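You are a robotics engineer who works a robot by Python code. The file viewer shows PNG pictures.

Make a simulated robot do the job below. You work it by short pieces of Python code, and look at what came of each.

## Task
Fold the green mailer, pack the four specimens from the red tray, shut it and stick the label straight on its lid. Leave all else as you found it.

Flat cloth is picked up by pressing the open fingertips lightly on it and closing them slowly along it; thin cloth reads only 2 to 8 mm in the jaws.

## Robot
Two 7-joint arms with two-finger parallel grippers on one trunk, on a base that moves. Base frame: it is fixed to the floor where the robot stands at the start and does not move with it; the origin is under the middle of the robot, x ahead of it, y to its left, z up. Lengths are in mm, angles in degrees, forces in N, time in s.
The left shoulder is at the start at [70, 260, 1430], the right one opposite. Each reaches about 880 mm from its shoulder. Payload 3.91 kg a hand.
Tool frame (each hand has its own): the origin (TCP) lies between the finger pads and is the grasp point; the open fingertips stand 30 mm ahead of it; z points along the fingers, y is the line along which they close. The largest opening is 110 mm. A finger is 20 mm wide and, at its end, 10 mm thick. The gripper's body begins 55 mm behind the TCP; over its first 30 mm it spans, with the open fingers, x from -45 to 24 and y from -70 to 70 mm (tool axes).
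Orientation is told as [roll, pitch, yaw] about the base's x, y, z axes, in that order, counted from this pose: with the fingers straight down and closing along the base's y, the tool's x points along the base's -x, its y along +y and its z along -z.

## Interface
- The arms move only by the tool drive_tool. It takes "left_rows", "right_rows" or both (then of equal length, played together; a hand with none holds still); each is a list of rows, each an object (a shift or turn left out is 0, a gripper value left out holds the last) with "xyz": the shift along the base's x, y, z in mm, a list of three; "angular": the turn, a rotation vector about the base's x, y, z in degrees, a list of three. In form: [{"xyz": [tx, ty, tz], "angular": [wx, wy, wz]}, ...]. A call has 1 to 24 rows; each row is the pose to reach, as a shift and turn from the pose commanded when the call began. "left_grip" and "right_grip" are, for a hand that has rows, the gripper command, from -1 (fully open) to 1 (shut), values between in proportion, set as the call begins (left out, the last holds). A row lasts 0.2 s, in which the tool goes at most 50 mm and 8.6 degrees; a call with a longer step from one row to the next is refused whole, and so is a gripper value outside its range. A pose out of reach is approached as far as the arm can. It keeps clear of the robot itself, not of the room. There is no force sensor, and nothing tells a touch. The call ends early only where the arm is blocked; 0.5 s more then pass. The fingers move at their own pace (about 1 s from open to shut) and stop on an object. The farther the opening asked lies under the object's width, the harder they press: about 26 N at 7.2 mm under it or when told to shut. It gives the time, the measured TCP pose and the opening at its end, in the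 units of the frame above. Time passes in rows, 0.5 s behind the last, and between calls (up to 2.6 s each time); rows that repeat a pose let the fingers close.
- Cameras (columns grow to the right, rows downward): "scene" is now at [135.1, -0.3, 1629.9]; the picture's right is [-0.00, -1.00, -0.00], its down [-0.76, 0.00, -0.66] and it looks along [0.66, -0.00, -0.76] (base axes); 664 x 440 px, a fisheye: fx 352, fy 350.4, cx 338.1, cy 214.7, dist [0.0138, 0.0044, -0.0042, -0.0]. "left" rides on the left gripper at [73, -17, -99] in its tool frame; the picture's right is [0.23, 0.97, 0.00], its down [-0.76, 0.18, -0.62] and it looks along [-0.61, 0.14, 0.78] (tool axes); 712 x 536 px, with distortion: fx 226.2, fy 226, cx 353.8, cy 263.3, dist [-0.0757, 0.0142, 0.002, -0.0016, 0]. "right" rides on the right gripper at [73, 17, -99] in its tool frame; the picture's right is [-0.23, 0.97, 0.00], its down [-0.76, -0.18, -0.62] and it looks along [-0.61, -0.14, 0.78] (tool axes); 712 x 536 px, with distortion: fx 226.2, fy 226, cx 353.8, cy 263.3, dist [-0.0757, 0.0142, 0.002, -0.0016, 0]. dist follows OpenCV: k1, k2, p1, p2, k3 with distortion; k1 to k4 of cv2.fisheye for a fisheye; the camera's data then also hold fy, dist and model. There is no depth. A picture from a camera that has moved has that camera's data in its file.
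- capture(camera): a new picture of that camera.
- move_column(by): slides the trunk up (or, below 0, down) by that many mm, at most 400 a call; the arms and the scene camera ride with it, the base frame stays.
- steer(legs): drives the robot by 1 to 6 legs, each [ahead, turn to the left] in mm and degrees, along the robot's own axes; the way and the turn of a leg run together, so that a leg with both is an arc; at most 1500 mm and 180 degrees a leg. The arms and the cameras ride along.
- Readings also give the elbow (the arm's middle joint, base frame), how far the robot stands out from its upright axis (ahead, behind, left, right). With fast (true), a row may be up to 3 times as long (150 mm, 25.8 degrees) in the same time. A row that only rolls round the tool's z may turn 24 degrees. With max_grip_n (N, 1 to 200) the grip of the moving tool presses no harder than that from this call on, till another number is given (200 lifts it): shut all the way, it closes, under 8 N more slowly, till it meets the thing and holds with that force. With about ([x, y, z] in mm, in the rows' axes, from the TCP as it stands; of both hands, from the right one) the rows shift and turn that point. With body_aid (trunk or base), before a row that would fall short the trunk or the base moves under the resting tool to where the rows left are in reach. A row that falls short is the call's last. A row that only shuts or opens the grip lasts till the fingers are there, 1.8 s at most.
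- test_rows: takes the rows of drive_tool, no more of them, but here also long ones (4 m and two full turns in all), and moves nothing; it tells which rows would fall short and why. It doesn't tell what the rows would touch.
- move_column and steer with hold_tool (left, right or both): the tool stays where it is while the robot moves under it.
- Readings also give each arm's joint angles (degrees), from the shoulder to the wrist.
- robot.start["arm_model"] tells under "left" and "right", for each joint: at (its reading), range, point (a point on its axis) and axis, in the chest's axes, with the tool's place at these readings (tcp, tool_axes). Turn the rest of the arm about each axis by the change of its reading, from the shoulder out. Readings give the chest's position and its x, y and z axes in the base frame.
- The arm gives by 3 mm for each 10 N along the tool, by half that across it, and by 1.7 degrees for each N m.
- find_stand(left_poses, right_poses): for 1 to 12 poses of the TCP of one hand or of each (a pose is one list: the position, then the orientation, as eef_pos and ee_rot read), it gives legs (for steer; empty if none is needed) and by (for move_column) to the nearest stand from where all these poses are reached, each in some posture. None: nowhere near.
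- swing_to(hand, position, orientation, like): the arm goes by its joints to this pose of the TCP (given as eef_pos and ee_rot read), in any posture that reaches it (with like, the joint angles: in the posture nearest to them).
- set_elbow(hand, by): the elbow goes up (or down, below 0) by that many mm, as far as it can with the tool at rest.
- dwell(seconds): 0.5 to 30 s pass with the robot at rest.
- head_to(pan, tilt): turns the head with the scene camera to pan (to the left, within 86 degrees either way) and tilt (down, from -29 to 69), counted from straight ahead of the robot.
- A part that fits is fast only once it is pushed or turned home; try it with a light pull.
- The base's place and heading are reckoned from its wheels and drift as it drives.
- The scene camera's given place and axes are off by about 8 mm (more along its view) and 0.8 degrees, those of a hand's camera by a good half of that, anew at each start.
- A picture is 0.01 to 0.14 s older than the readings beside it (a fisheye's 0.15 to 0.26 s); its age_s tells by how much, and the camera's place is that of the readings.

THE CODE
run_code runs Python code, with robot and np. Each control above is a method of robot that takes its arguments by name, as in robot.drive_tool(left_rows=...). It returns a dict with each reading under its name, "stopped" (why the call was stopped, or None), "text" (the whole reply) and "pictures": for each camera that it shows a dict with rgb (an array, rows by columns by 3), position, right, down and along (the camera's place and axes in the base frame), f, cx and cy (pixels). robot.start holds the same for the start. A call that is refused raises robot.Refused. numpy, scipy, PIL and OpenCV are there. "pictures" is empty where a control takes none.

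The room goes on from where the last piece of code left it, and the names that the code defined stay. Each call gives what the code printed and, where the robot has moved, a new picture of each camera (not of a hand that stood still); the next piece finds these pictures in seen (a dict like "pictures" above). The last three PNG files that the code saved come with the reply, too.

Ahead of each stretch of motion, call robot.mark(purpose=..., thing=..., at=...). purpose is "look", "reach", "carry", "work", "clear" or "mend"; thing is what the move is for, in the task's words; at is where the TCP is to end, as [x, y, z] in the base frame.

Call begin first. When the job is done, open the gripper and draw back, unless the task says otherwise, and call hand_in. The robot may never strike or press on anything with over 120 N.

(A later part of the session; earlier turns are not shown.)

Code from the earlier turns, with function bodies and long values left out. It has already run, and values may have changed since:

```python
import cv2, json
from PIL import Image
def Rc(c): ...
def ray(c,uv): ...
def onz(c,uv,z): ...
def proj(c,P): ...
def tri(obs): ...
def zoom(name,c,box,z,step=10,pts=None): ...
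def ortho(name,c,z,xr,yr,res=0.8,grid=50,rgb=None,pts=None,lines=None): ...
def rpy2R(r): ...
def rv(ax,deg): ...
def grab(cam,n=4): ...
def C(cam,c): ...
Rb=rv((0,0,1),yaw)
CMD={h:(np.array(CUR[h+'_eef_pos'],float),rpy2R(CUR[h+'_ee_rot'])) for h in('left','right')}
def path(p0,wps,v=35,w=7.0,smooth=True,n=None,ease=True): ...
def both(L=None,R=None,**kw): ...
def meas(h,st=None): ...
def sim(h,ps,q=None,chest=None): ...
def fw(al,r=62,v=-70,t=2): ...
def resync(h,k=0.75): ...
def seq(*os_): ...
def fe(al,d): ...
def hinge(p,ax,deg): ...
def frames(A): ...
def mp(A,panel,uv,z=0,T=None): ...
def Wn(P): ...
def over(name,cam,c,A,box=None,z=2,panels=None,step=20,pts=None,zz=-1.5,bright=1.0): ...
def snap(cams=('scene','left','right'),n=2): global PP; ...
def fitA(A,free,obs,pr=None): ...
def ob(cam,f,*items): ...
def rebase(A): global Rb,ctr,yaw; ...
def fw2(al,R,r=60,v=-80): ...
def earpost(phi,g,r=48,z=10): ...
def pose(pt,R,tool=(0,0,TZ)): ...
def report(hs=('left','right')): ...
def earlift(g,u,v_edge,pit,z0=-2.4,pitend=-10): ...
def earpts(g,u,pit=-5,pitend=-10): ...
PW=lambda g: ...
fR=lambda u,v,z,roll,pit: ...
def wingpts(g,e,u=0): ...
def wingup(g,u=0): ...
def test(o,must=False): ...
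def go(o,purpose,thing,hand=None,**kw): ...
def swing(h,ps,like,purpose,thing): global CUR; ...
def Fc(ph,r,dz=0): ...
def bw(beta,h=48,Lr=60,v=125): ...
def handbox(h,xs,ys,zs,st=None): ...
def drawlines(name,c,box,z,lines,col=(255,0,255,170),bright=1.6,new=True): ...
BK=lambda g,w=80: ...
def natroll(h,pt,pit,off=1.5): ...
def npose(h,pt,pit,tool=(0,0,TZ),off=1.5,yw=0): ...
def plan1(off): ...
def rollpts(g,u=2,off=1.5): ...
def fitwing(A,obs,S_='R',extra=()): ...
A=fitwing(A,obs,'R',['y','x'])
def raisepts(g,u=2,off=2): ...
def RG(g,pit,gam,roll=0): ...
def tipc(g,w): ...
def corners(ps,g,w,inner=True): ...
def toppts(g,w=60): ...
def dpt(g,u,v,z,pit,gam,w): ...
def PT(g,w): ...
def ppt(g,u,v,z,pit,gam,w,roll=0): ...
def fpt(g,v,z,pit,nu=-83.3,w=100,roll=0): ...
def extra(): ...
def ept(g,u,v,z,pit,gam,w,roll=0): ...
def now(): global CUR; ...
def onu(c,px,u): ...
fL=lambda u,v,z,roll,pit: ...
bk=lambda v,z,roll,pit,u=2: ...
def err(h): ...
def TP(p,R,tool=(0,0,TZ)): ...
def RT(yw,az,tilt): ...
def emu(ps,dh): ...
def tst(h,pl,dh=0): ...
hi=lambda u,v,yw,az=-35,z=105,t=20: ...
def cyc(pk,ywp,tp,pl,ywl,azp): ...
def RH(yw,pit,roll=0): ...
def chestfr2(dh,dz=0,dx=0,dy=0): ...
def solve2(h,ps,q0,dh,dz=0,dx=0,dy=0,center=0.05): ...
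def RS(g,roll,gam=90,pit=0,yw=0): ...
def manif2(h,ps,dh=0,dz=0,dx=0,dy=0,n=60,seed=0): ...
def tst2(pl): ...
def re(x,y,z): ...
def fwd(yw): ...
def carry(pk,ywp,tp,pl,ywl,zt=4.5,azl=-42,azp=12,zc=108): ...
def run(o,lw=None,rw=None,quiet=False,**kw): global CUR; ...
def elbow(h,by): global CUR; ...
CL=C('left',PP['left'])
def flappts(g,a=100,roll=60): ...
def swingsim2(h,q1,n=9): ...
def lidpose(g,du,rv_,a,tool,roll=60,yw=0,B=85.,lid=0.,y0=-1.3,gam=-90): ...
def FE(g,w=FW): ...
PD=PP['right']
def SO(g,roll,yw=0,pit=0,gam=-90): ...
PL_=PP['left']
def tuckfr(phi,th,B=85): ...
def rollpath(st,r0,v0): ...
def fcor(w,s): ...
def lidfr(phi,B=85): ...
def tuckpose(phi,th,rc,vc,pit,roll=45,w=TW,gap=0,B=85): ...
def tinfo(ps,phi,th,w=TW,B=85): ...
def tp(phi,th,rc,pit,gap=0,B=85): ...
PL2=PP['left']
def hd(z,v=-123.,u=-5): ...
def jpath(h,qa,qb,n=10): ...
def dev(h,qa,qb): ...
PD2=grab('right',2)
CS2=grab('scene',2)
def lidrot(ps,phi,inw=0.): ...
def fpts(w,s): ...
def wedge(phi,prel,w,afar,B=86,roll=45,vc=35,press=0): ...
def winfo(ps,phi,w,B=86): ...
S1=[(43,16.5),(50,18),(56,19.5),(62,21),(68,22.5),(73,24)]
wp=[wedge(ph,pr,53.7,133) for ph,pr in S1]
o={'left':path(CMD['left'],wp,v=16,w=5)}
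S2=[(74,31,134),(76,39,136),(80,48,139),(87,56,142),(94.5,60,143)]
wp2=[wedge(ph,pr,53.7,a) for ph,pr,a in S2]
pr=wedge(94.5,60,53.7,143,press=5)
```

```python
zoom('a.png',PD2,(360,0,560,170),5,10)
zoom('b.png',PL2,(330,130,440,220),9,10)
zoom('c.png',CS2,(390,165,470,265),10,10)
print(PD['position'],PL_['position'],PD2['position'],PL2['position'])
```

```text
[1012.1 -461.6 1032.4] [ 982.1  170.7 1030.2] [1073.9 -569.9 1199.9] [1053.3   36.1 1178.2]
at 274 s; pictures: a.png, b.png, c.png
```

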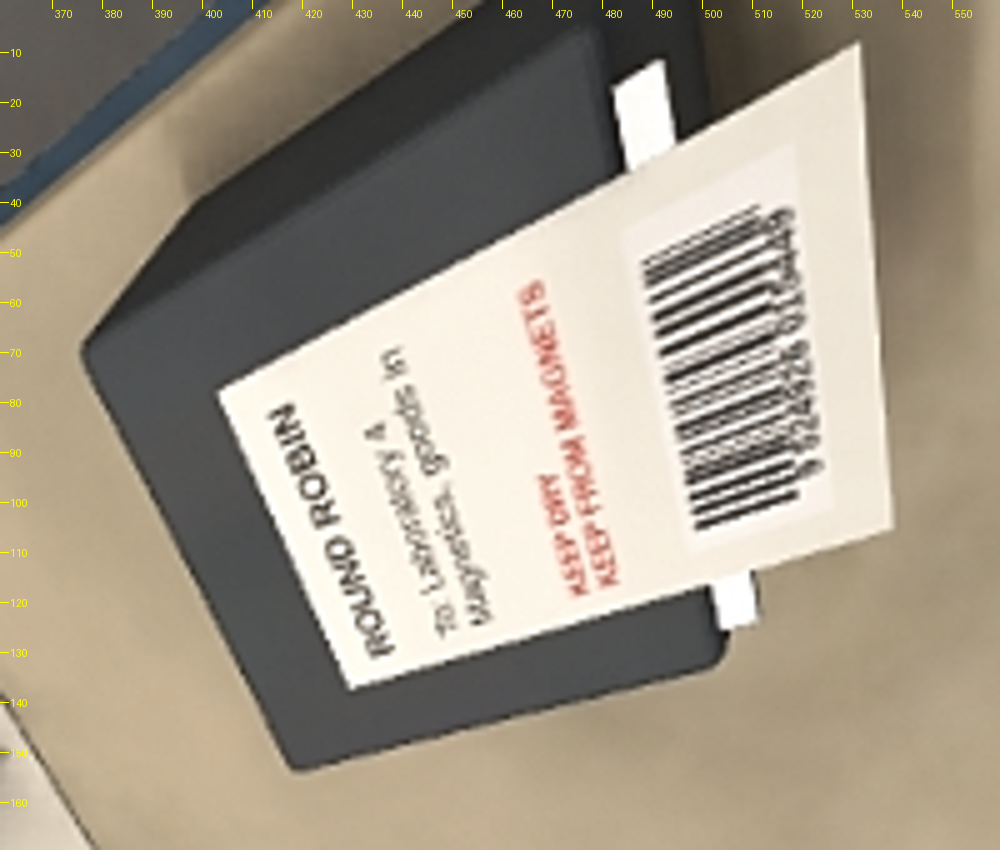

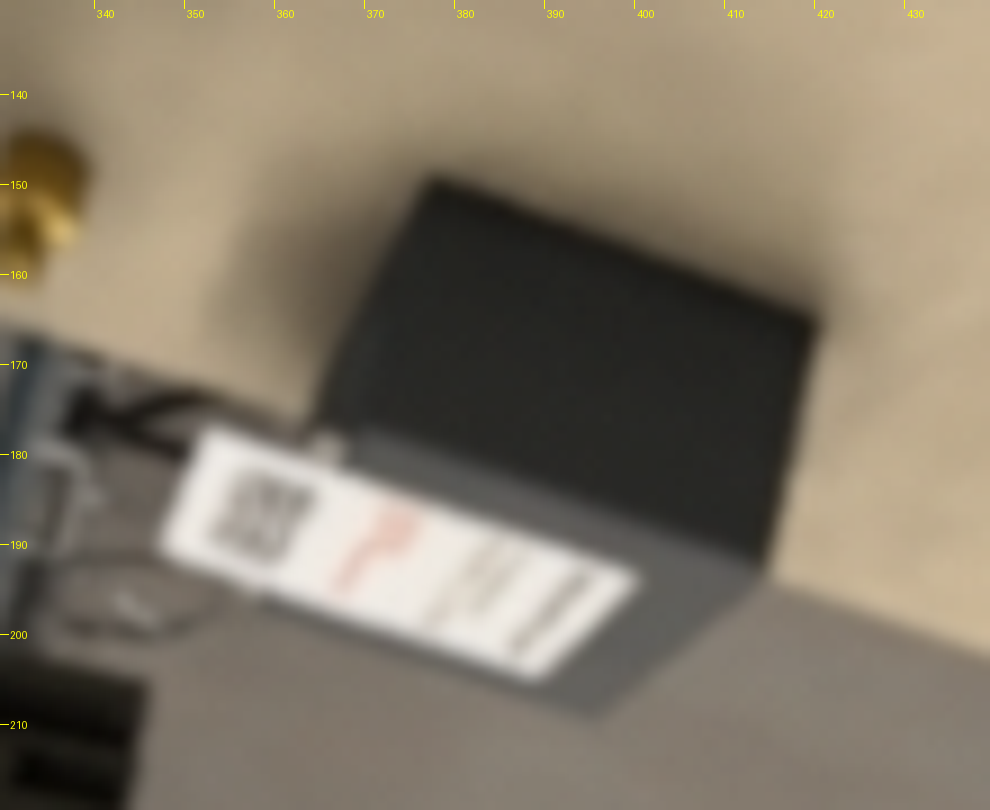

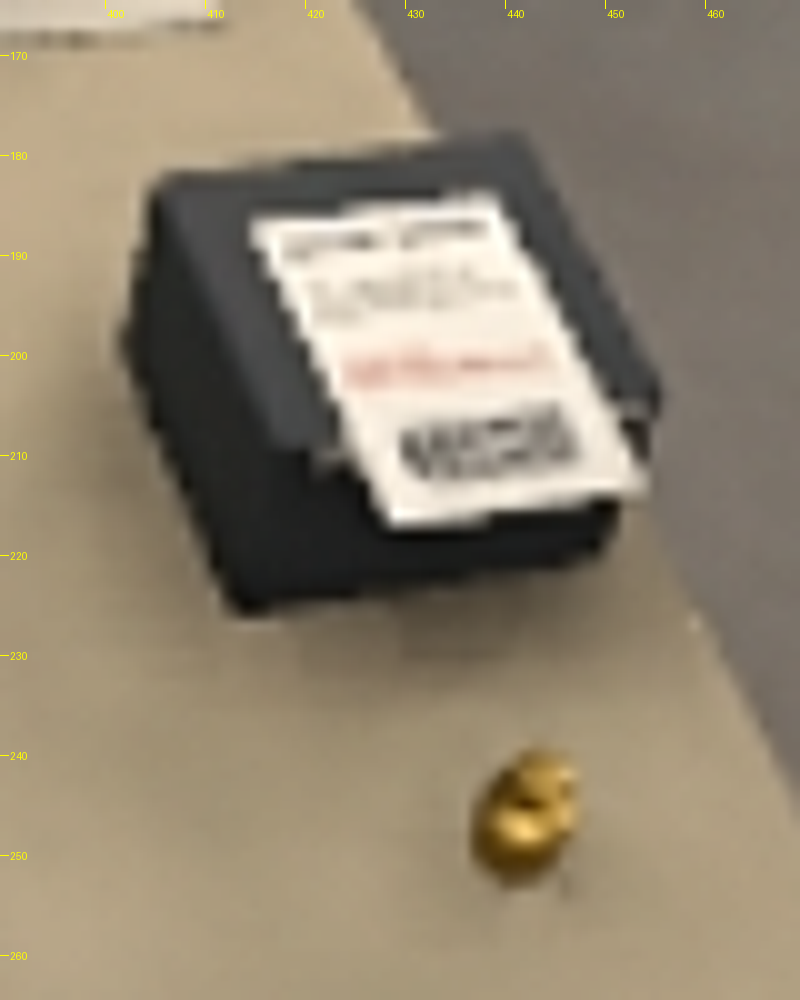

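```python
cR,cL,cS=C('right',PD2),C('left',PL2),C('scene',CS2)
o_=0.4
pts={'nearL':((538.0,104.9),(352.2,176.2),(428.3,217.4)),'nearR':((531.2,7.6),(346.6,190.6),(454.3,213.6)),'farL':((429.5,137.2),(401.0,193.2),(414.0,186.0)),'farR':((402.4,77.6),(389.4,205.5),(439.2,183.2)),
'dispFarL':((418,154.2),(415,193.2),(404.5,181.5)),'dispFarR':((375,69.5),(396,209.3),(441.5,177.3)),'barL':((511,123.6),(365,177.4),(421,211.5))}
LB={}
for k,(a,b,c) in pts.items():
    P,r=tri([(cR,np.array(a)),(cL,np.array(b)),(cS,np.array(c))]);P2,r2=tri([(cR,np.array(a)),(cL,np.array(b))]);LB[k]=P2;print(k,P.round(1),r,P2.round(1),r2)
print('len',np.linalg.norm(LB['farL']-LB['nearL']),np.linalg.norm(LB['farR']-LB['nearR']),'wid',np.linalg.norm(LB['farL']-LB['farR']),np.linalg.norm(LB['nearL']-LB['nearR']))
ortho('a.png',cR,LB['nearL'][2],(1060,1260),(-540,-380),0.25,10)
zoom('b.png',PD,(0,0,712,400),1,50)
print('weight',tri([(cL,np.array((331.5,156))),(cS,np.array((444,241)))]),onz(cS,np.array((441,250)),856))
```

```text
nearL [1094.3 -426.5  935. ] [array([ 3.7, -1. ]), array([ 1. , -0.3]), array([ 0.3, -0.7])] [1094.8 -427.4  936.2] [array([ 2.9, -1. ]), array([1. , 0.4])]
nearR [1095.3 -502.9  936.2] [array([ 5.2, -3.6]), array([ 0.5, -0.6]), array([ 0.1, -1.1])] [1096.3 -503.2  938.3] [array([ 3.1, -1.9]), array([0.7, 0.3])]
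farL [1209.9 -424.5  936.8] [array([0.7, 0.3]), array([0.5, 0.1]), array([0.4, 0.1])] [1209.7 -425.4  936.9] [array([ 0.6, -0.3]), array([0.2, 0.2])]
farR [1210.5 -501.9  938.8] [array([ 0.3, -0.3]), array([-0.1, -0.4]), array([ 0. , -0.5])] [1210.8 -502.   939.7] [array([-0.3,  0.2]), array([-0.1, -0.1])]
dispFarL [1234.8 -404.2  935.6] [array([ 1.2, -0.1]), array([ 0.6, -0.1]), array([ 0.4, -0.3])] [1234.8 -405.4  936.3] [array([ 0.7, -0.5]), array([0.3, 0.4])]
dispFarR [1237.2 -521.3  934.8] [array([ 0.7, -0.4]), array([ 0.1, -0.2]), array([ 0.1, -0.4])] [1237.5 -521.5  935.5] [array([ 0.2, -0.2]), array([0.1, 0.1])]
barL [1119.3 -414.1  934.1] [array([ 2.5, -0.9]), array([ 0.5, -0.6]), array([ 0.2, -0.9])] [1120.  -414.9  935.7] [array([ 1.4, -0.5]), array([0.5, 0.3])]
len 114.8661214254303 114.56051372141862 wid 76.62468246090681 75.82326839315445
weight (array([1038.2, -460.7,  889.3]), [array([0.5, 1.1]), array([-0.3,  0.9])]) [[1035.5 -460.1  856. ]]
at 274 s; pictures: a.png, b.png
```

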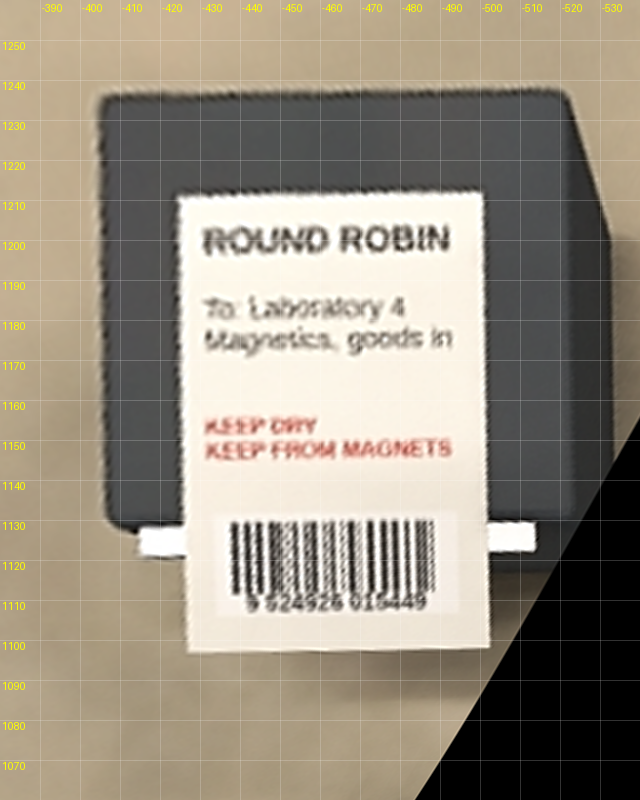

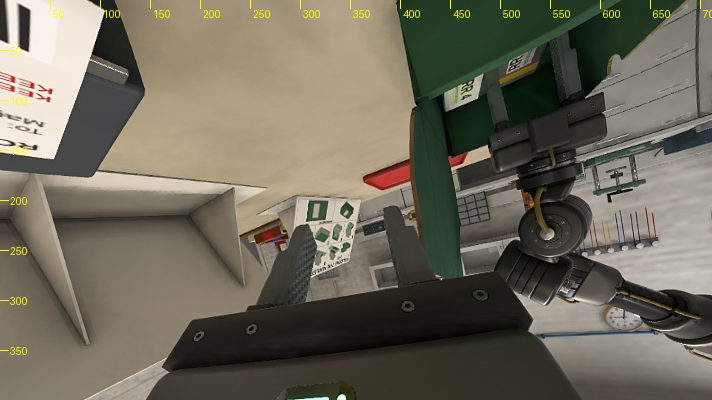

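```python
names=[k for k,v in globals().items() if isinstance(v,dict) and 'rgb' in v]
print([(k,np.round(globals()[k]['position'])) for k in names])
sc=grab('scene',6)
zoom('a.png',sc,(100,80,250,205),7,20)
import os;print([f for f in os.listdir('.') if f.endswith('.png')])
```

```text
[('S', array([ 135.,   -0., 1630.])), ('Rr', array([ 436., -328., 1177.])), ('Ll', array([ 469.,  131., 1071.])), ('cs', array([ 552.,  -87., 1630.])), ('c2', array([1077.,  308.,  953.])), ('cR', array([1067., -573., 1202.])), ('CS', array([ 553.,  -86., 1619.])), ('CL', array([1094.,  386., 1006.])), ('CL2', array([1078.,  311.,  953.])), ('PR', array([1072.,  226.,  961.])), ('PD', array([1012., -462., 1032.])), ('PS0', array([ 549.,  -87., 1630.])), ('PL_', array([ 982.,  171., 1030.])), ('PL2', array([1053.,   36., 1178.])), ('PD2', array([1074., -570., 1200.])), ('CS2', array([ 551.,  -87., 1628.])), ('cL', array([1056.,   34., 1179.])), ('cS', array([ 553.,  -86., 1618.]))]
['a.png', 'c.png', 'b.png']
at 274 s; pictures: a.png
```

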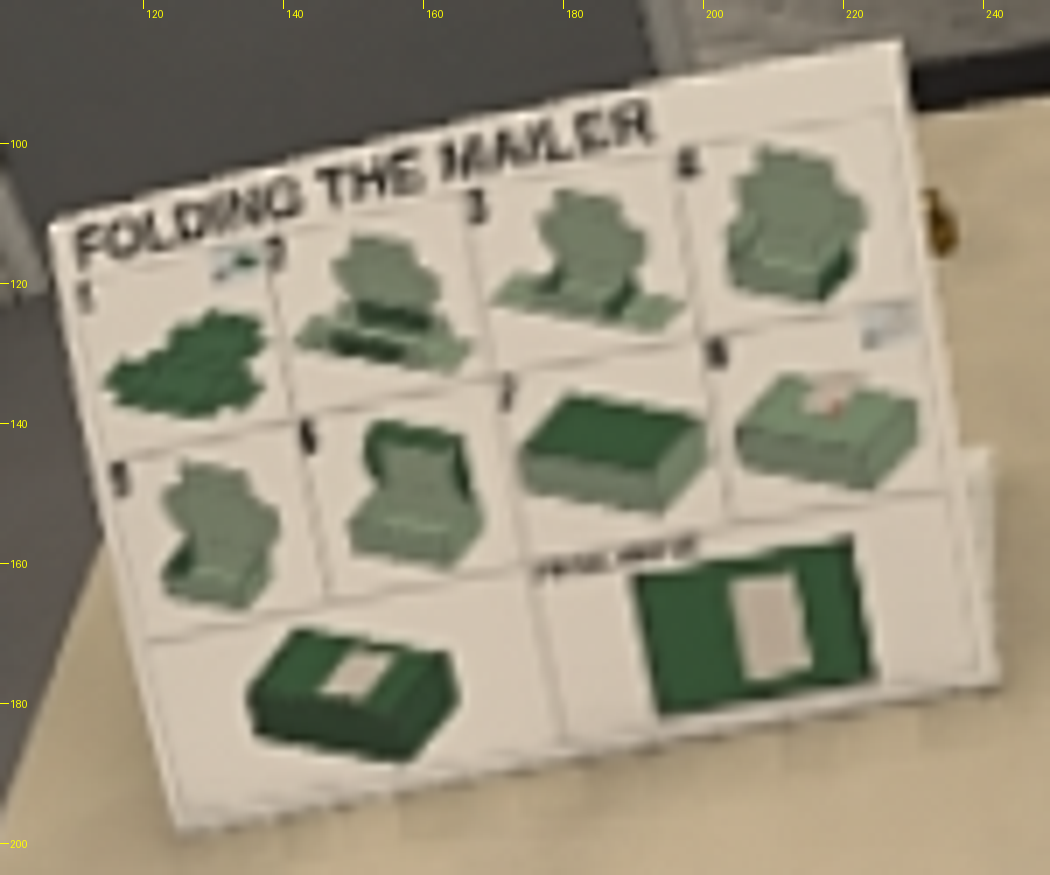

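```python
im=Image.new('RGB',(1424,1072))
for i,k in enumerate(['CL','CL2','PR','PL_']): im.paste(Image.fromarray(np.asarray(globals()[k]['rgb']).astype(np.uint8)),((i%2)*712,(i//2)*536))
im.save('a.png')
```

```text
at 274 s; pictures: a.png
```

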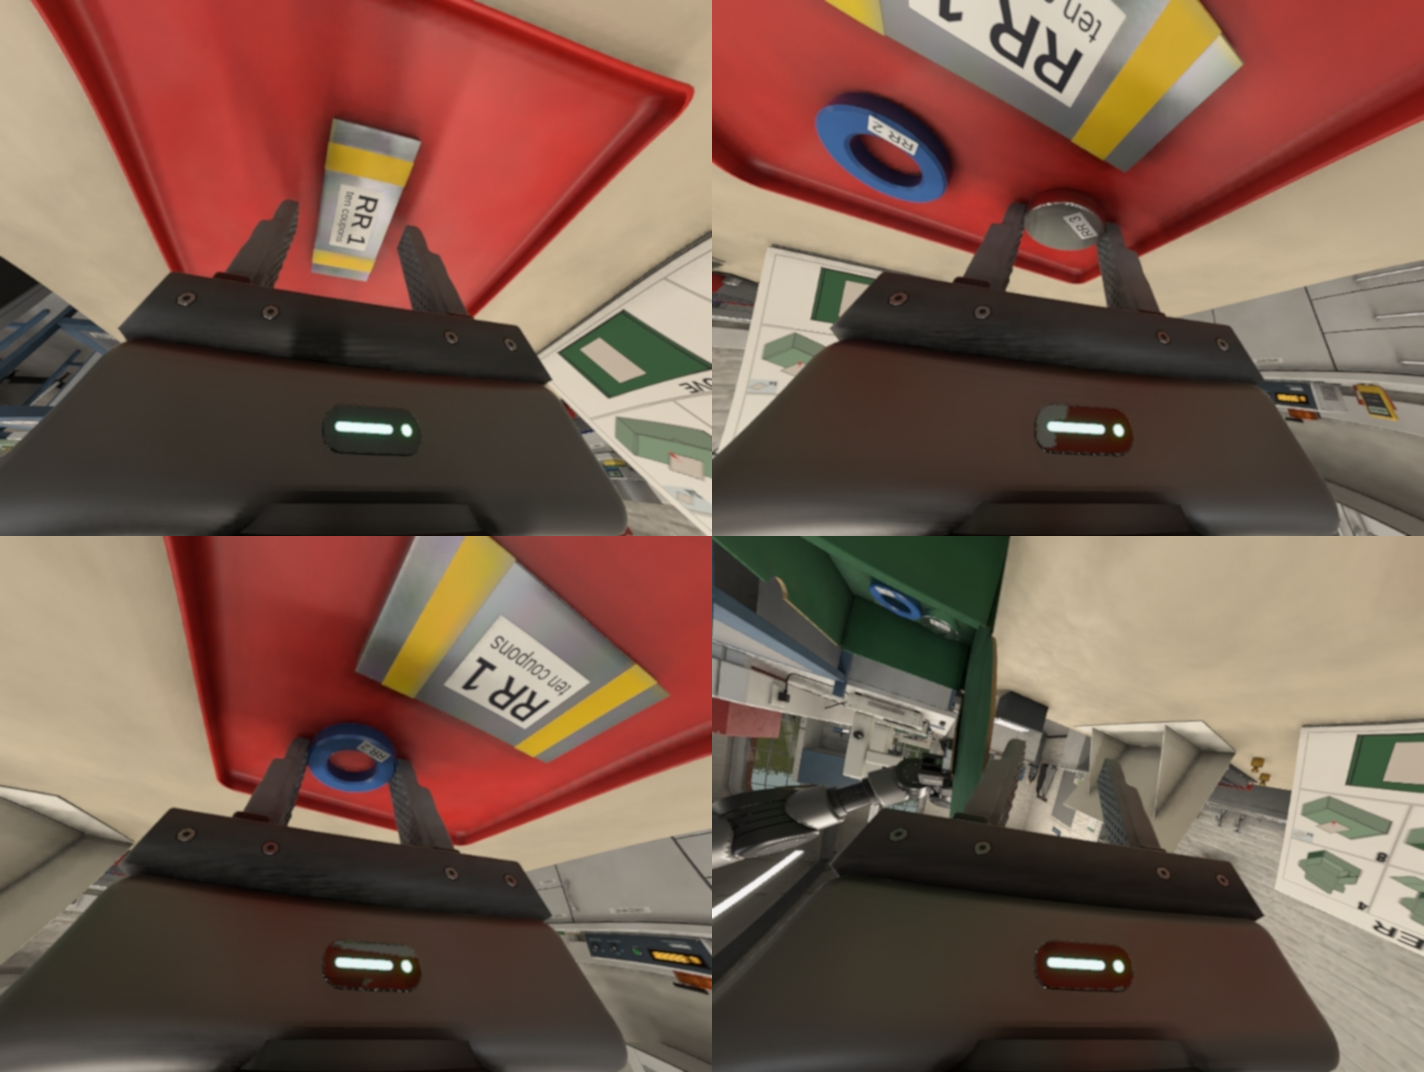

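```python
c=C('left',CL)
def nrm(uv):
    d=ray(c,np.array(uv,float))@Rc(c).T;return (d[:,:2]/d[:,2:]).astype(np.float32)
src=nrm([(558,353),(623,310),(715,358),(609,399)])  # rough; refined by eye in the rectified picture
# card upside down in this picture: corners = BR, BL, TL, TR of the panel
dst=np.array([(355,265),(100,265),(100,100),(355,100)],np.float32)*3
H=cv2.getPerspectiveTransform(dst,src)
X,Y=np.meshgrid(np.arange(0,1300),np.arange(0,950));q=np.stack([X,Y,np.ones_like(X)],-1).reshape(-1,3)@H.T;q=q[:,:2]/q[:,2:]
Pw=np.array(c['position'])+np.c_[q,np.ones(len(q))]@Rc(c)*100
uv=proj(c,Pw).reshape(950,1300,2).astype(np.float32)
img=cv2.remap(np.asarray(c['rgb']).astype(np.uint8),uv[...,0],uv[...,1],cv2.INTER_CUBIC)
Image.fromarray(img[200:900,200:1200]).save('a.png')
```

```text
at 274 s; pictures: a.png
```

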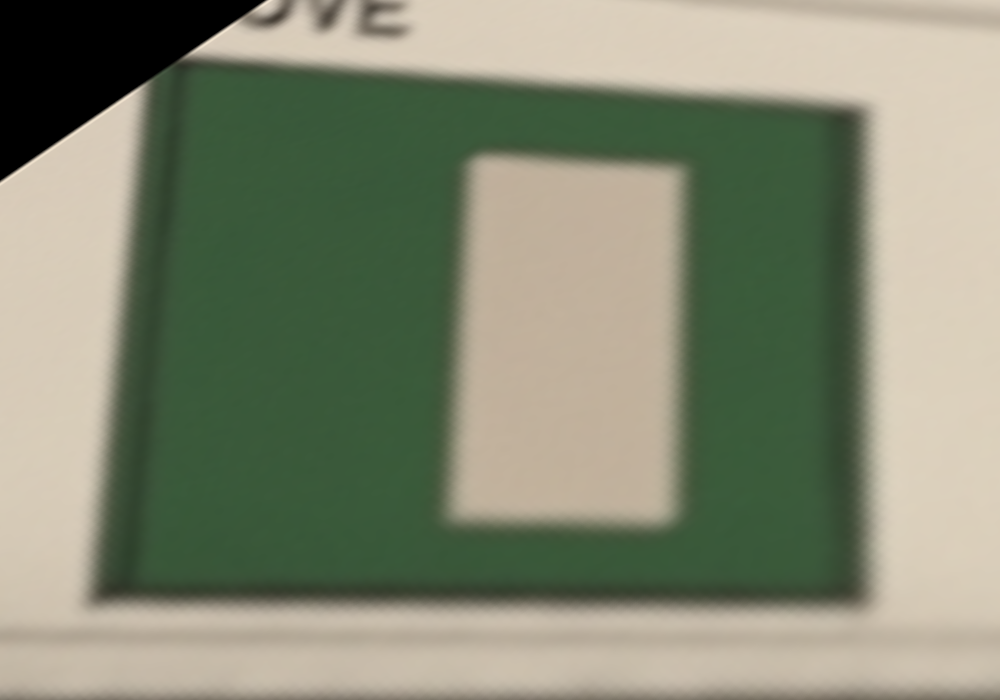

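```python
p0,R0=CMD['left']
RLP=SO(1,22,0,-8)
LWAIT=pose((45,85,175),SO(1,30,0,-8))
wp=[(p0+np.array([0,0,14.]),R0,9),(p0+Rb@np.array([0,5,62.]),R0),LWAIT]
o={'left':path(CMD['left'],wp,v=30,w=6)}
go(o,'clear','lid of the mailer')
snap()
print(err('left'),err('right'))
over('a.png','scene',PP['scene'],A,(260,230,420,360),6,bright=1.4,panels=['lid','F'])
over('b.png','left',PP['left'],A,(100,0,600,330),2,bright=1.5,panels=['lid','F'])
over('c.png','right',PP['right'],A,(380,180,480,300),6,bright=1.6,panels=['lid','F'])
```

```text
19 rows: every row is in reach
left tip(box) [ 41.5 100.3 151. ] rpy [ -9.2 -22.3 171.9] err [ 2.3 -0.3  1. ] 109.8 w 53.0 q [34, 44, -82, 98, 17, 6, -75]
[ 2.3 -0.3  1. ] [1.  0.6 1.3]
at 278 s; pictures: scene, left, a.png, b.png, c.png
```

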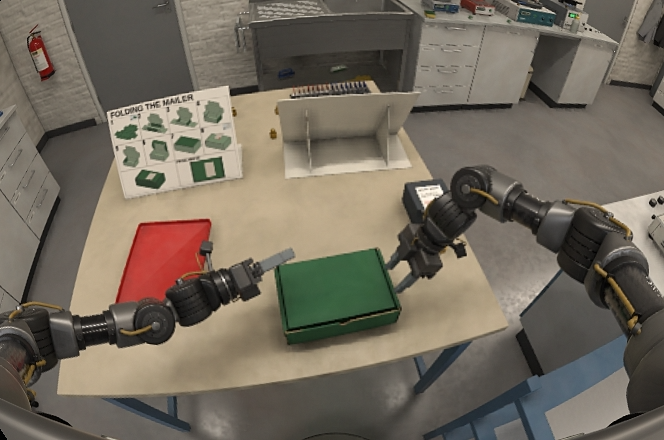

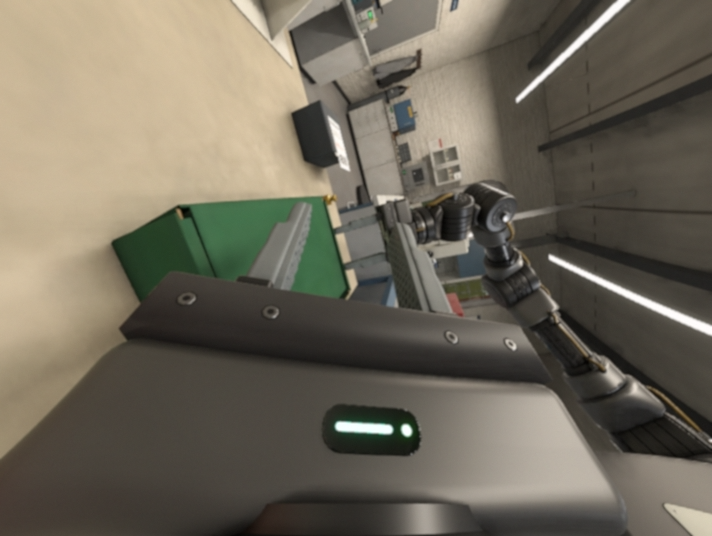

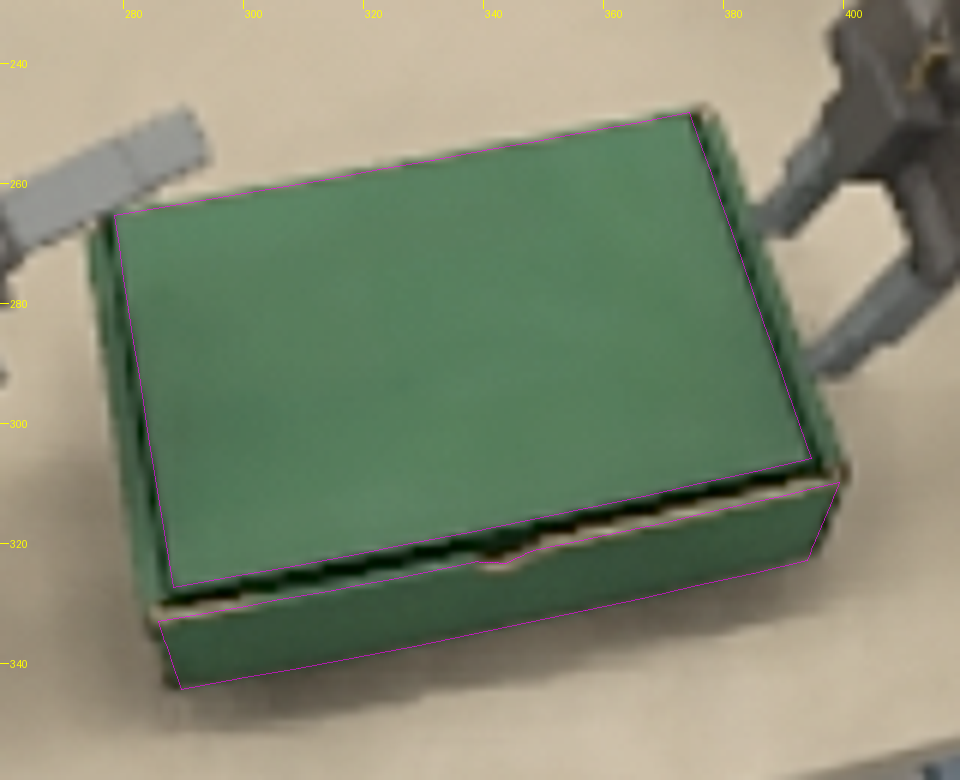

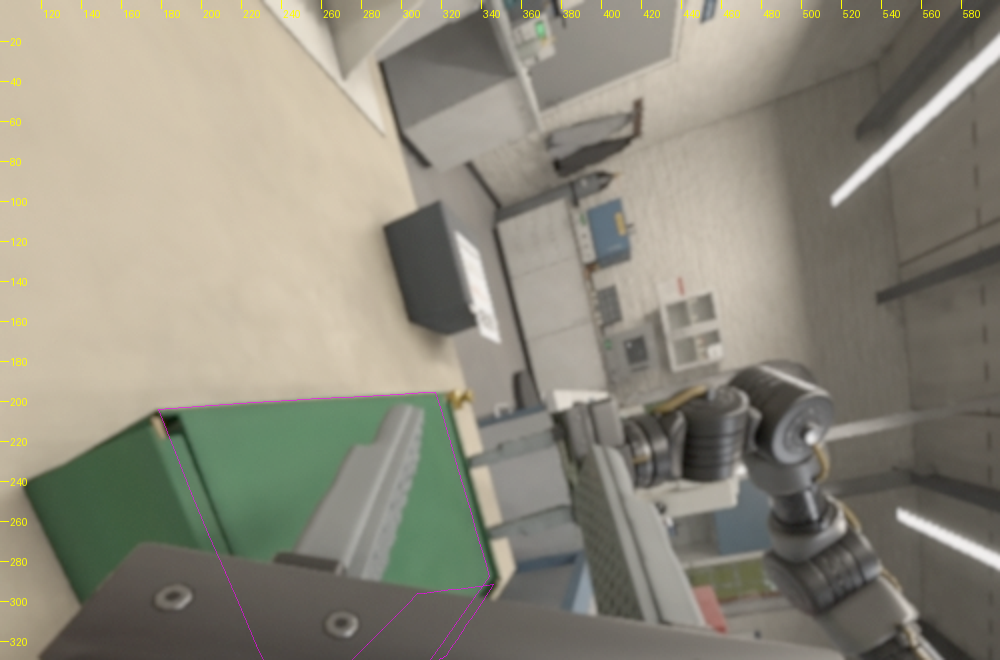

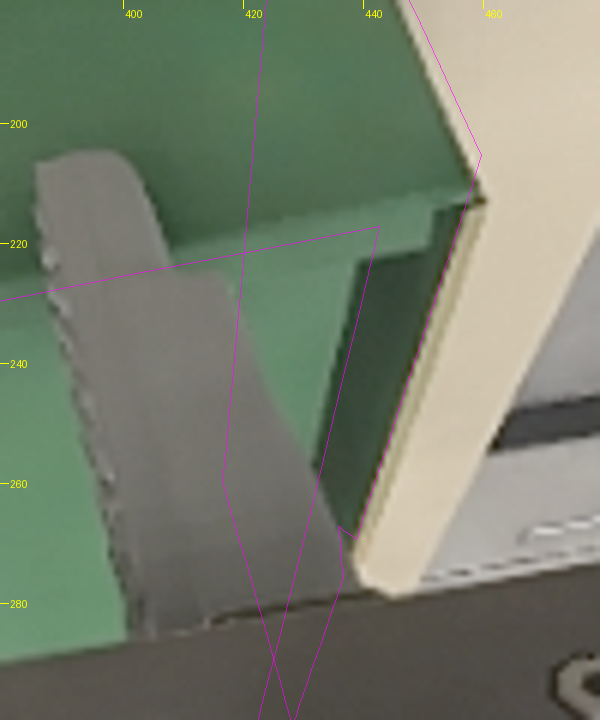

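```python
R0=np.diag([-1.,1.,-1.])
import types,dis
used={}
def gl(code):
    s={i.argval for i in dis.get_instructions(code) if i.opname=='LOAD_GLOBAL'}
    for k_ in code.co_consts:
        if isinstance(k_,types.CodeType): s|=gl(k_)
    return s
for k_,v_ in list(globals().items()):
    if isinstance(v_,types.FunctionType) and v_.__globals__ is globals():
        for n_ in gl(v_.__code__):
            if n_ in globals() and not isinstance(globals()[n_],(types.FunctionType,types.ModuleType,type)): used.setdefault(n_,[]).append(k_)
print({k_:v_[:3] for k_,v_ in used.items()})
report(['left','right']);print(np.round(Rb.T@CMD['left'][1],2))
```

```text
{'R0': ['rpy2R', 'R2rpy'], '_A': ['fk', 'ik', 'manifold'], 'robot': ['grab', 'test', 'run'], 'OBS': ['add'], 'E': ['C'], 'ctr': ['orthoB', 'W', 'Bx'], 'Rb': ['orthoB', 'W', 'Bx'], 'CMD': ['both', 'test', 'report'], 'CUR': ['meas', 'report', 'run'], 'TZ': ['report', 'earlift', 'earpts'], 'X': ['BA2', 'setframe'], 'TOOLCAM': ['BA2'], 'FING': ['BA2'], 'yaw': ['setframe', 'rebase'], 'FLAT': ['setframe'], 'A0': ['frames', 'fitA', 'fitwing'], 'HZ': ['frames', 'fw2'], 'POLY': ['over'], 'PP': ['snap', 'ob'], 'LE': ['fw2', 'plan1'], 'c0': ['emu', 'chestfr2'], 'park': ['tst2'], 'cam': ['re'], 'A': ['tuckfr', 'lidfr'], 'TIPC': ['rollpath'], 'TW': ['tp'], 'RHD': ['hd'], 'ch': ['jpath'], 'Ra': ['jpath', 'dev'], 'HL': ['lidrot'], 'TL': ['winfo'], 'c': ['nrm']}
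left tip(box) [ 47.1  84.7 176. ] rpy [  81.4   32.3 -160.3] err [ 2.3 -0.3  1. ] 0.3 w 53.0 q [34, 44, -82, 98, 17, 6, -75]
right tip(box) [  -4.  -129.8   74.2] rpy [  0.1 -25.3  89.9] err [1.  0.6 1.3] 0.3 w 53.1 q [61, 24, -79, 68, -67, 0, 24]
[[ 0.8 -0.5  0.4]
 [ 0.3 -0.3 -0.9]
 [ 0.5  0.8 -0.1]]
at 278 s; pictures: none, as the robot has not moved
```

```python
def RLab(psi,pitch):
    d_=np.array([np.cos(np.radians(pitch)),0,-np.sin(np.radians(pitch))]);x_=np.array([0,-1.,0]);return rv((0,0,1),psi)@np.c_[x_,np.cross(d_,x_),d_]
PSI=0.8;PIT=14
GP=np.array([1114.,-464.3,936.5]);RGl=RLab(PSI,PIT)
def lab(back=0,up=0,R=None): 
    R=RGl if R is None else R;return TP(GP-RGl[:,2]*back+[0,0,up],R)
RLP=Rb@rv((0,1,0),-10)@rpy2R((0,0,180))
print(np.round(RLP,2))
LWAIT=pose((54,75,150),RLP)
pr_,Rr_=CMD['right']
wpR=[(pr_+Rb@np.array([0,-4,22.]),Rr_,14),TP((965,-365,1000),RLab(PSI,45)),TP((1035,-452,975),RLab(PSI,20)),lab(38)]
oo=both(L=[LWAIT],R=wpR,v=32,w=7)
qR=sim('right',oo['right']);qL=sim('left',oo['left']);test(oo)
Rpl=RLab(2.75,PIT)
nxt=[lab(0),lab(0,45),TP((1040,-330,1010),RLab(2,PIT)),pose((-30,-21,135),Rpl),pose((-30,-21,98),Rpl),pose((-90,-21,110),Rpl)]
o2={'right':path(oo['right'][-1],nxt)};sim('right',o2['right'],qR);test(seq({'right':oo['right']},o2))
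o3={'left':path(LWAIT,[pose((54,-21,100),RLP),pose((54,-21,74),RLP),pose((-40,-21,74),RLP)])};sim('left',o3['left'],qL);test(seq({'left':oo['left']},o3))
for p_ in oo['right']:
    f_=lambda x:(p_[0]+p_[1]@np.array(x,float)).round()
    print(f_([0,36,34]),f_([0,-36,34]),f_([0,70,-55]),f_([73,17,-99]))
```

```text
[[ 1.   0.1  0.2]
 [ 0.1 -1.   0. ]
 [ 0.2 -0.  -1. ]]
right end q [ 39.  32. -84.  62.  33. -12. -23.] min margin 18 max err 0.0
left end q [  84.    9. -106.   86.  -72.  -15.   -1.] min margin 11 max err 0.0
16 rows: every row is in reach
right end q [ -3.  13. -69. 103.  57. -16. -88.] min margin 24 max err 0.0
33 rows: every row is in reach
left end q [  72.   -7. -107.   76.  -73.  -24.    6.] min margin 11 max err 0.0
24 rows: every row is in reach
[ 892. -282.  939.] [ 964. -278.  939.] [ 860. -321. 1020.] [ 917. -403. 1029.]
[ 892. -284.  952.] [ 964. -281.  952.] [ 860. -323. 1032.] [ 917. -406. 1041.]
[ 895. -289.  957.] [ 967. -287.  962.] [ 856. -324. 1036.] [ 910. -407. 1053.]
[ 900. -295.  960.] [ 970. -294.  973.] [ 851. -325. 1037.] [ 901. -408. 1063.]
[ 905. -303.  964.] [ 974. -303.  984.] [ 848. -328. 1037.] [ 893. -411. 1072.]
[ 911. -313.  968.] [ 978. -314.  994.] [ 847. -333. 1035.] [ 885. -414. 1079.]
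[ 917. -324.  970.] [ 981. -325. 1004.] [ 846. -339. 1032.] [ 878. -419. 1083.]
[ 924. -337.  973.] [ 984. -338. 1013.] [ 847. -347. 1027.] [ 871. -425. 1085.]
[ 932. -351.  974.] [ 987. -351. 1020.] [ 849. -356. 1021.] [ 865. -432. 1085.]
[ 940. -366.  975.] [ 991. -365. 1026.] [ 853. -367. 1013.] [ 860. -440. 1082.]
[ 955. -387.  970.] [ 999. -386. 1027.] [ 864. -388.  999.] [ 863. -461. 1067.]
[ 978. -415.  961.] [1015. -414. 1023.] [ 884. -416.  979.] [ 875. -489. 1047.]
[1004. -441.  950.] [1034. -440. 1015.] [ 909. -442.  956.] [ 892. -515. 1023.]
[1029. -455.  937.] [1053. -455. 1005.] [ 934. -456.  934.] [ 911. -530.  999.]
[1055. -463.  920.] [1074. -463.  990.] [ 960. -464.  912.] [ 933. -538.  975.]
[1068. -465.  911.] [1086. -465.  981.] [ 974. -466.  899.] [ 945. -540.  961.]
at 278 s; pictures: scene
```

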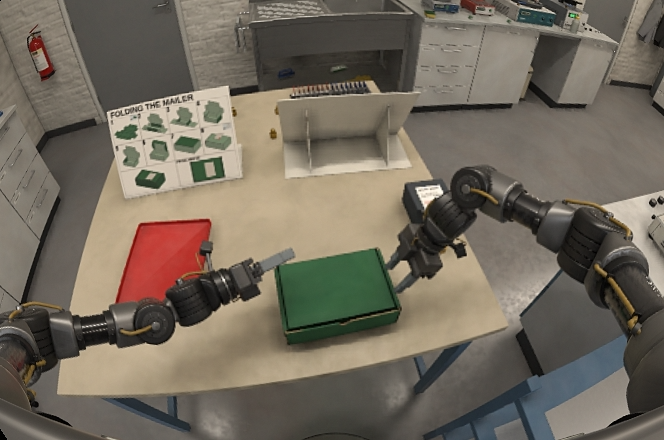

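```python
go(oo,'reach','label on its dispenser',hand='right')
snap()
print(err('left'),err('right'))
LC=np.array([[1096,-426.5,936.5],[1096.5,-502.5,936.5],[1210.5,-501.5,936.5],[1210,-425.5,936.5]])
cc=C('right',PP['right']);pm,Rm=meas('right')
zoom('a.png',cc,(180,20,560,330),3,20,proj(cc,np.vstack([LC,[pm+Rm@np.array([x_,y_,34]) for x_ in(-10,10) for y_ in(-26.5,26.5)]])))
cc=C('scene',PP['scene']);zoom('b.png',cc,(380,160,520,300),6,20,proj(cc,LC))
cc=C('left',PP['left']);over('c.png','left',PP['left'],A,None,1,panels=['lid','F'])
```

```text
16 rows: every row is in reach
left tip(box) [ 55.5  72.9 149.5] rpy [   0.2    9.7 -180. ] err [ 1.7 -2.  -0.5] 0.4 w 53.0 q [80, 10, -99, 84, -77, -18, -4]
right tip(box) [ 133.  -320.8   86.6] rpy [-76.2  -0.2  88.1] err [-2.4  2.4 -0.5] 0.3 w 53.1 q [42, 32, -93, 61, 37, -14, -18]
[ 1.7 -2.  -0.5] [-2.4  2.4 -0.5]
at 282 s; pictures: scene, right, left, a.png, b.png, c.png
```

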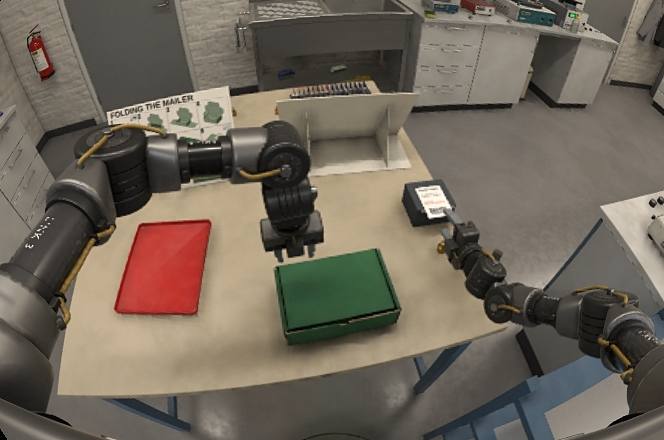

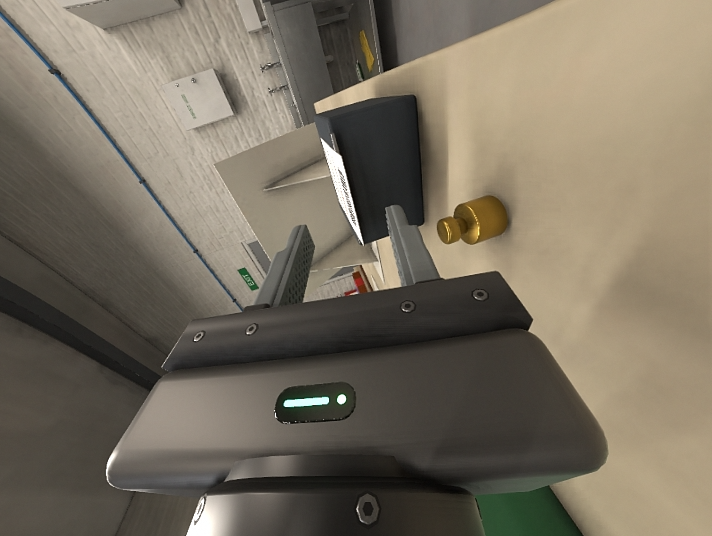

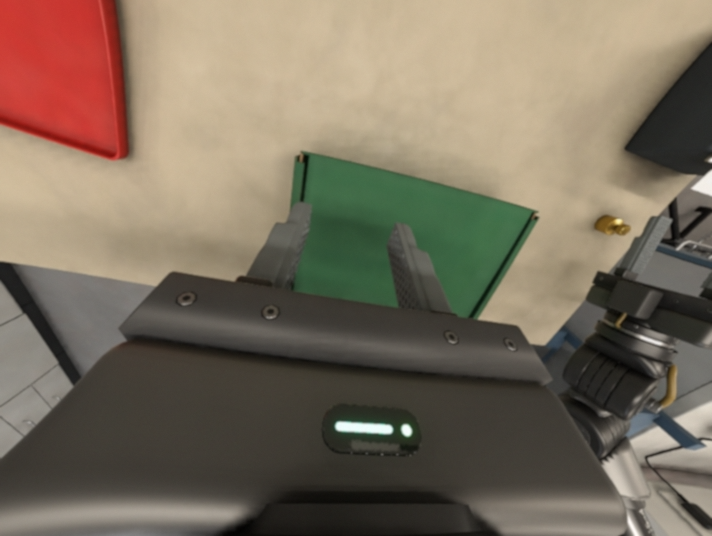

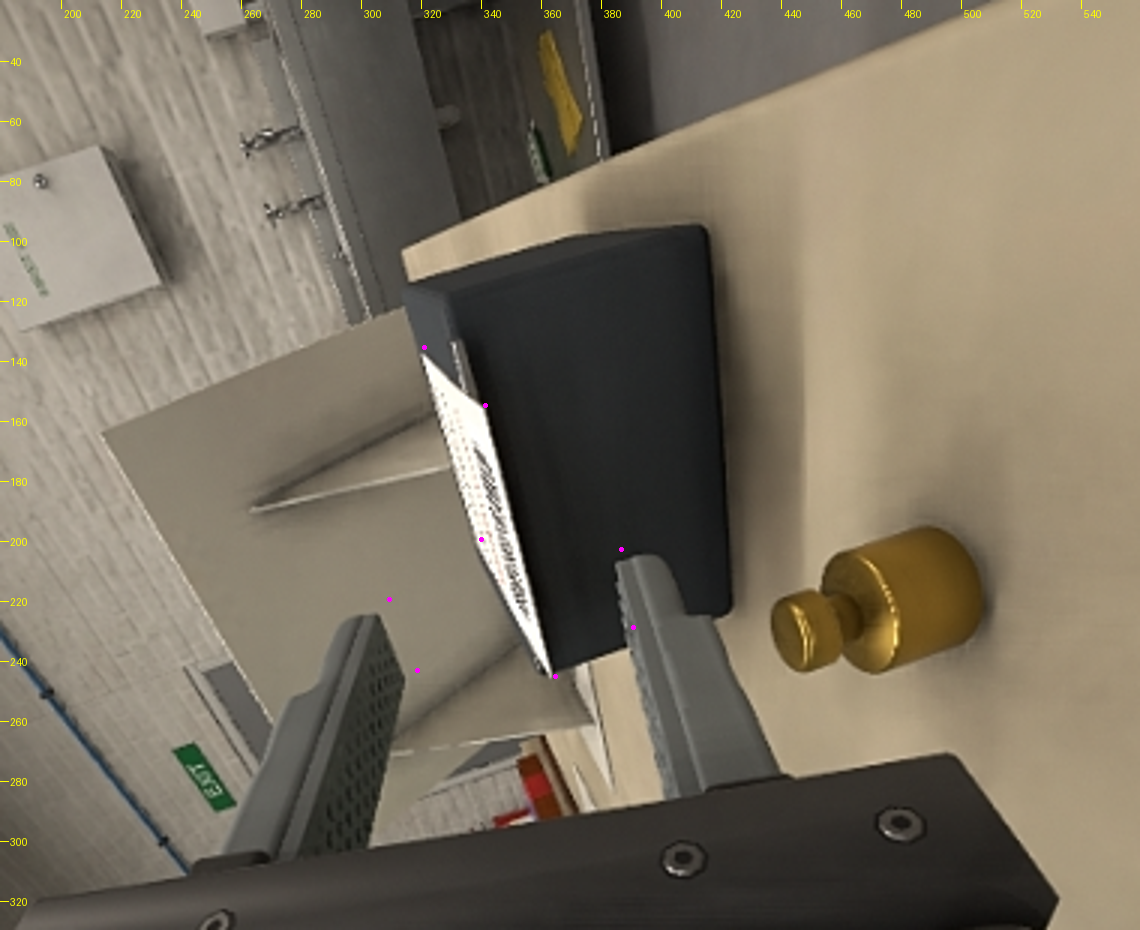

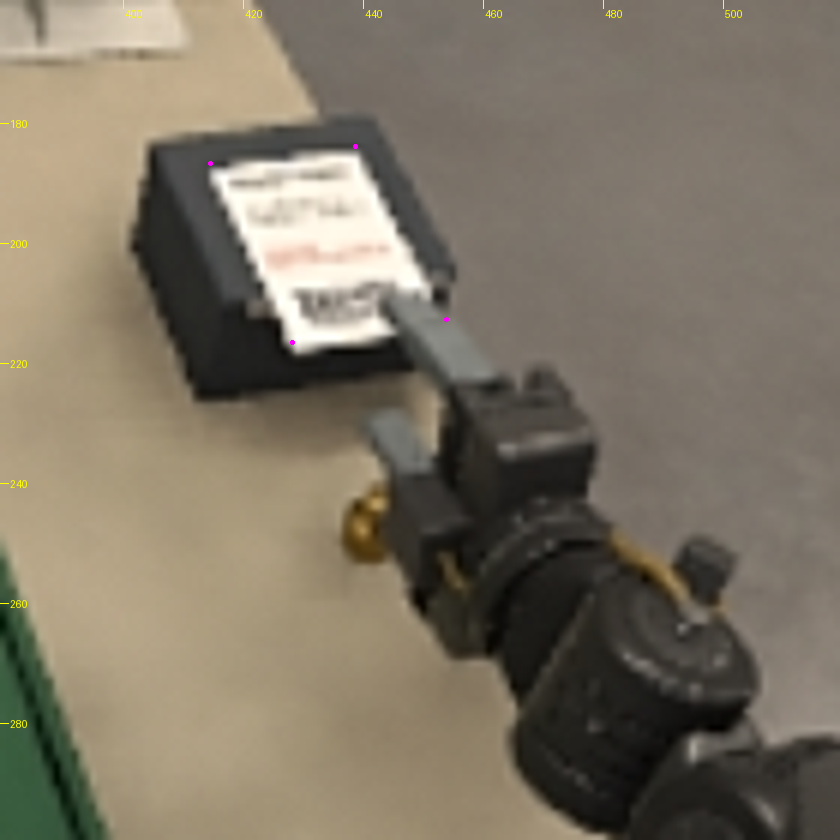

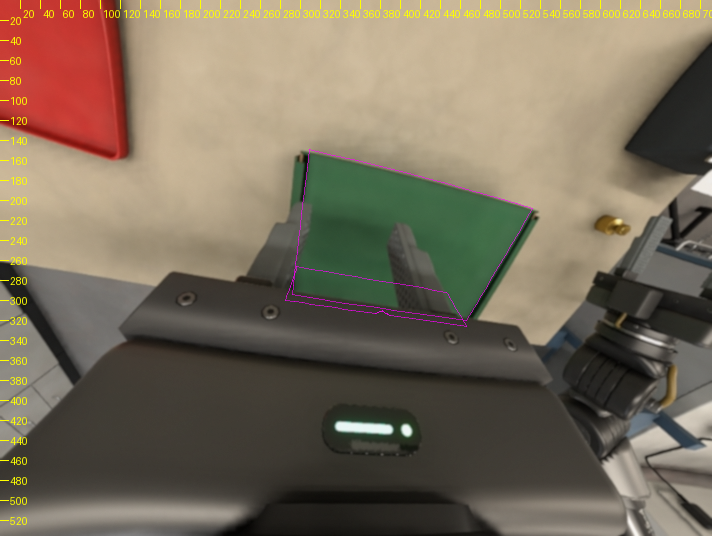

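```python
print('weight top',tri([(C('right',PP['right']),np.array((445.,230))),(C('left',PP['left']),np.array((627.,230)))]))
GP=np.array([1117.,-465.5,937.5])
go({'right':path(CMD['right'],[lab(0)],v=11)},'reach','label on its dispenser',rw=20)
snap()
cc=C('right',PP['right']);pm,Rm=meas('right');print(pm+Rm@[0,0,34])
zoom('a.png',cc,(260,100,560,330),4,20,proj(cc,np.vstack([LC,[pm+Rm@np.array([x_,y_,34]) for x_ in(-10,10) for y_ in(-10,10)]])))
cc=C('left',PP['left']);zoom('b.png',cc,(560,120,712,330),5,20)
```

```text
weight top (array([1036.3, -460.1,  896.2]), [array([1.2, 0.6]), array([ 0.8, -0.2])])
5 rows: every row is in reach
right tip(box) [ 175.7 -326.9   78.6] rpy [-76.2  -0.2  88.1] err [ 0.4 -1.2 -0.3] 0.3 w 20.4 q [44, 25, -90, 46, 32, -7, -13]
[1117.5 -466.6  937.3]
at 284 s; pictures: scene, right, a.png, b.png
```

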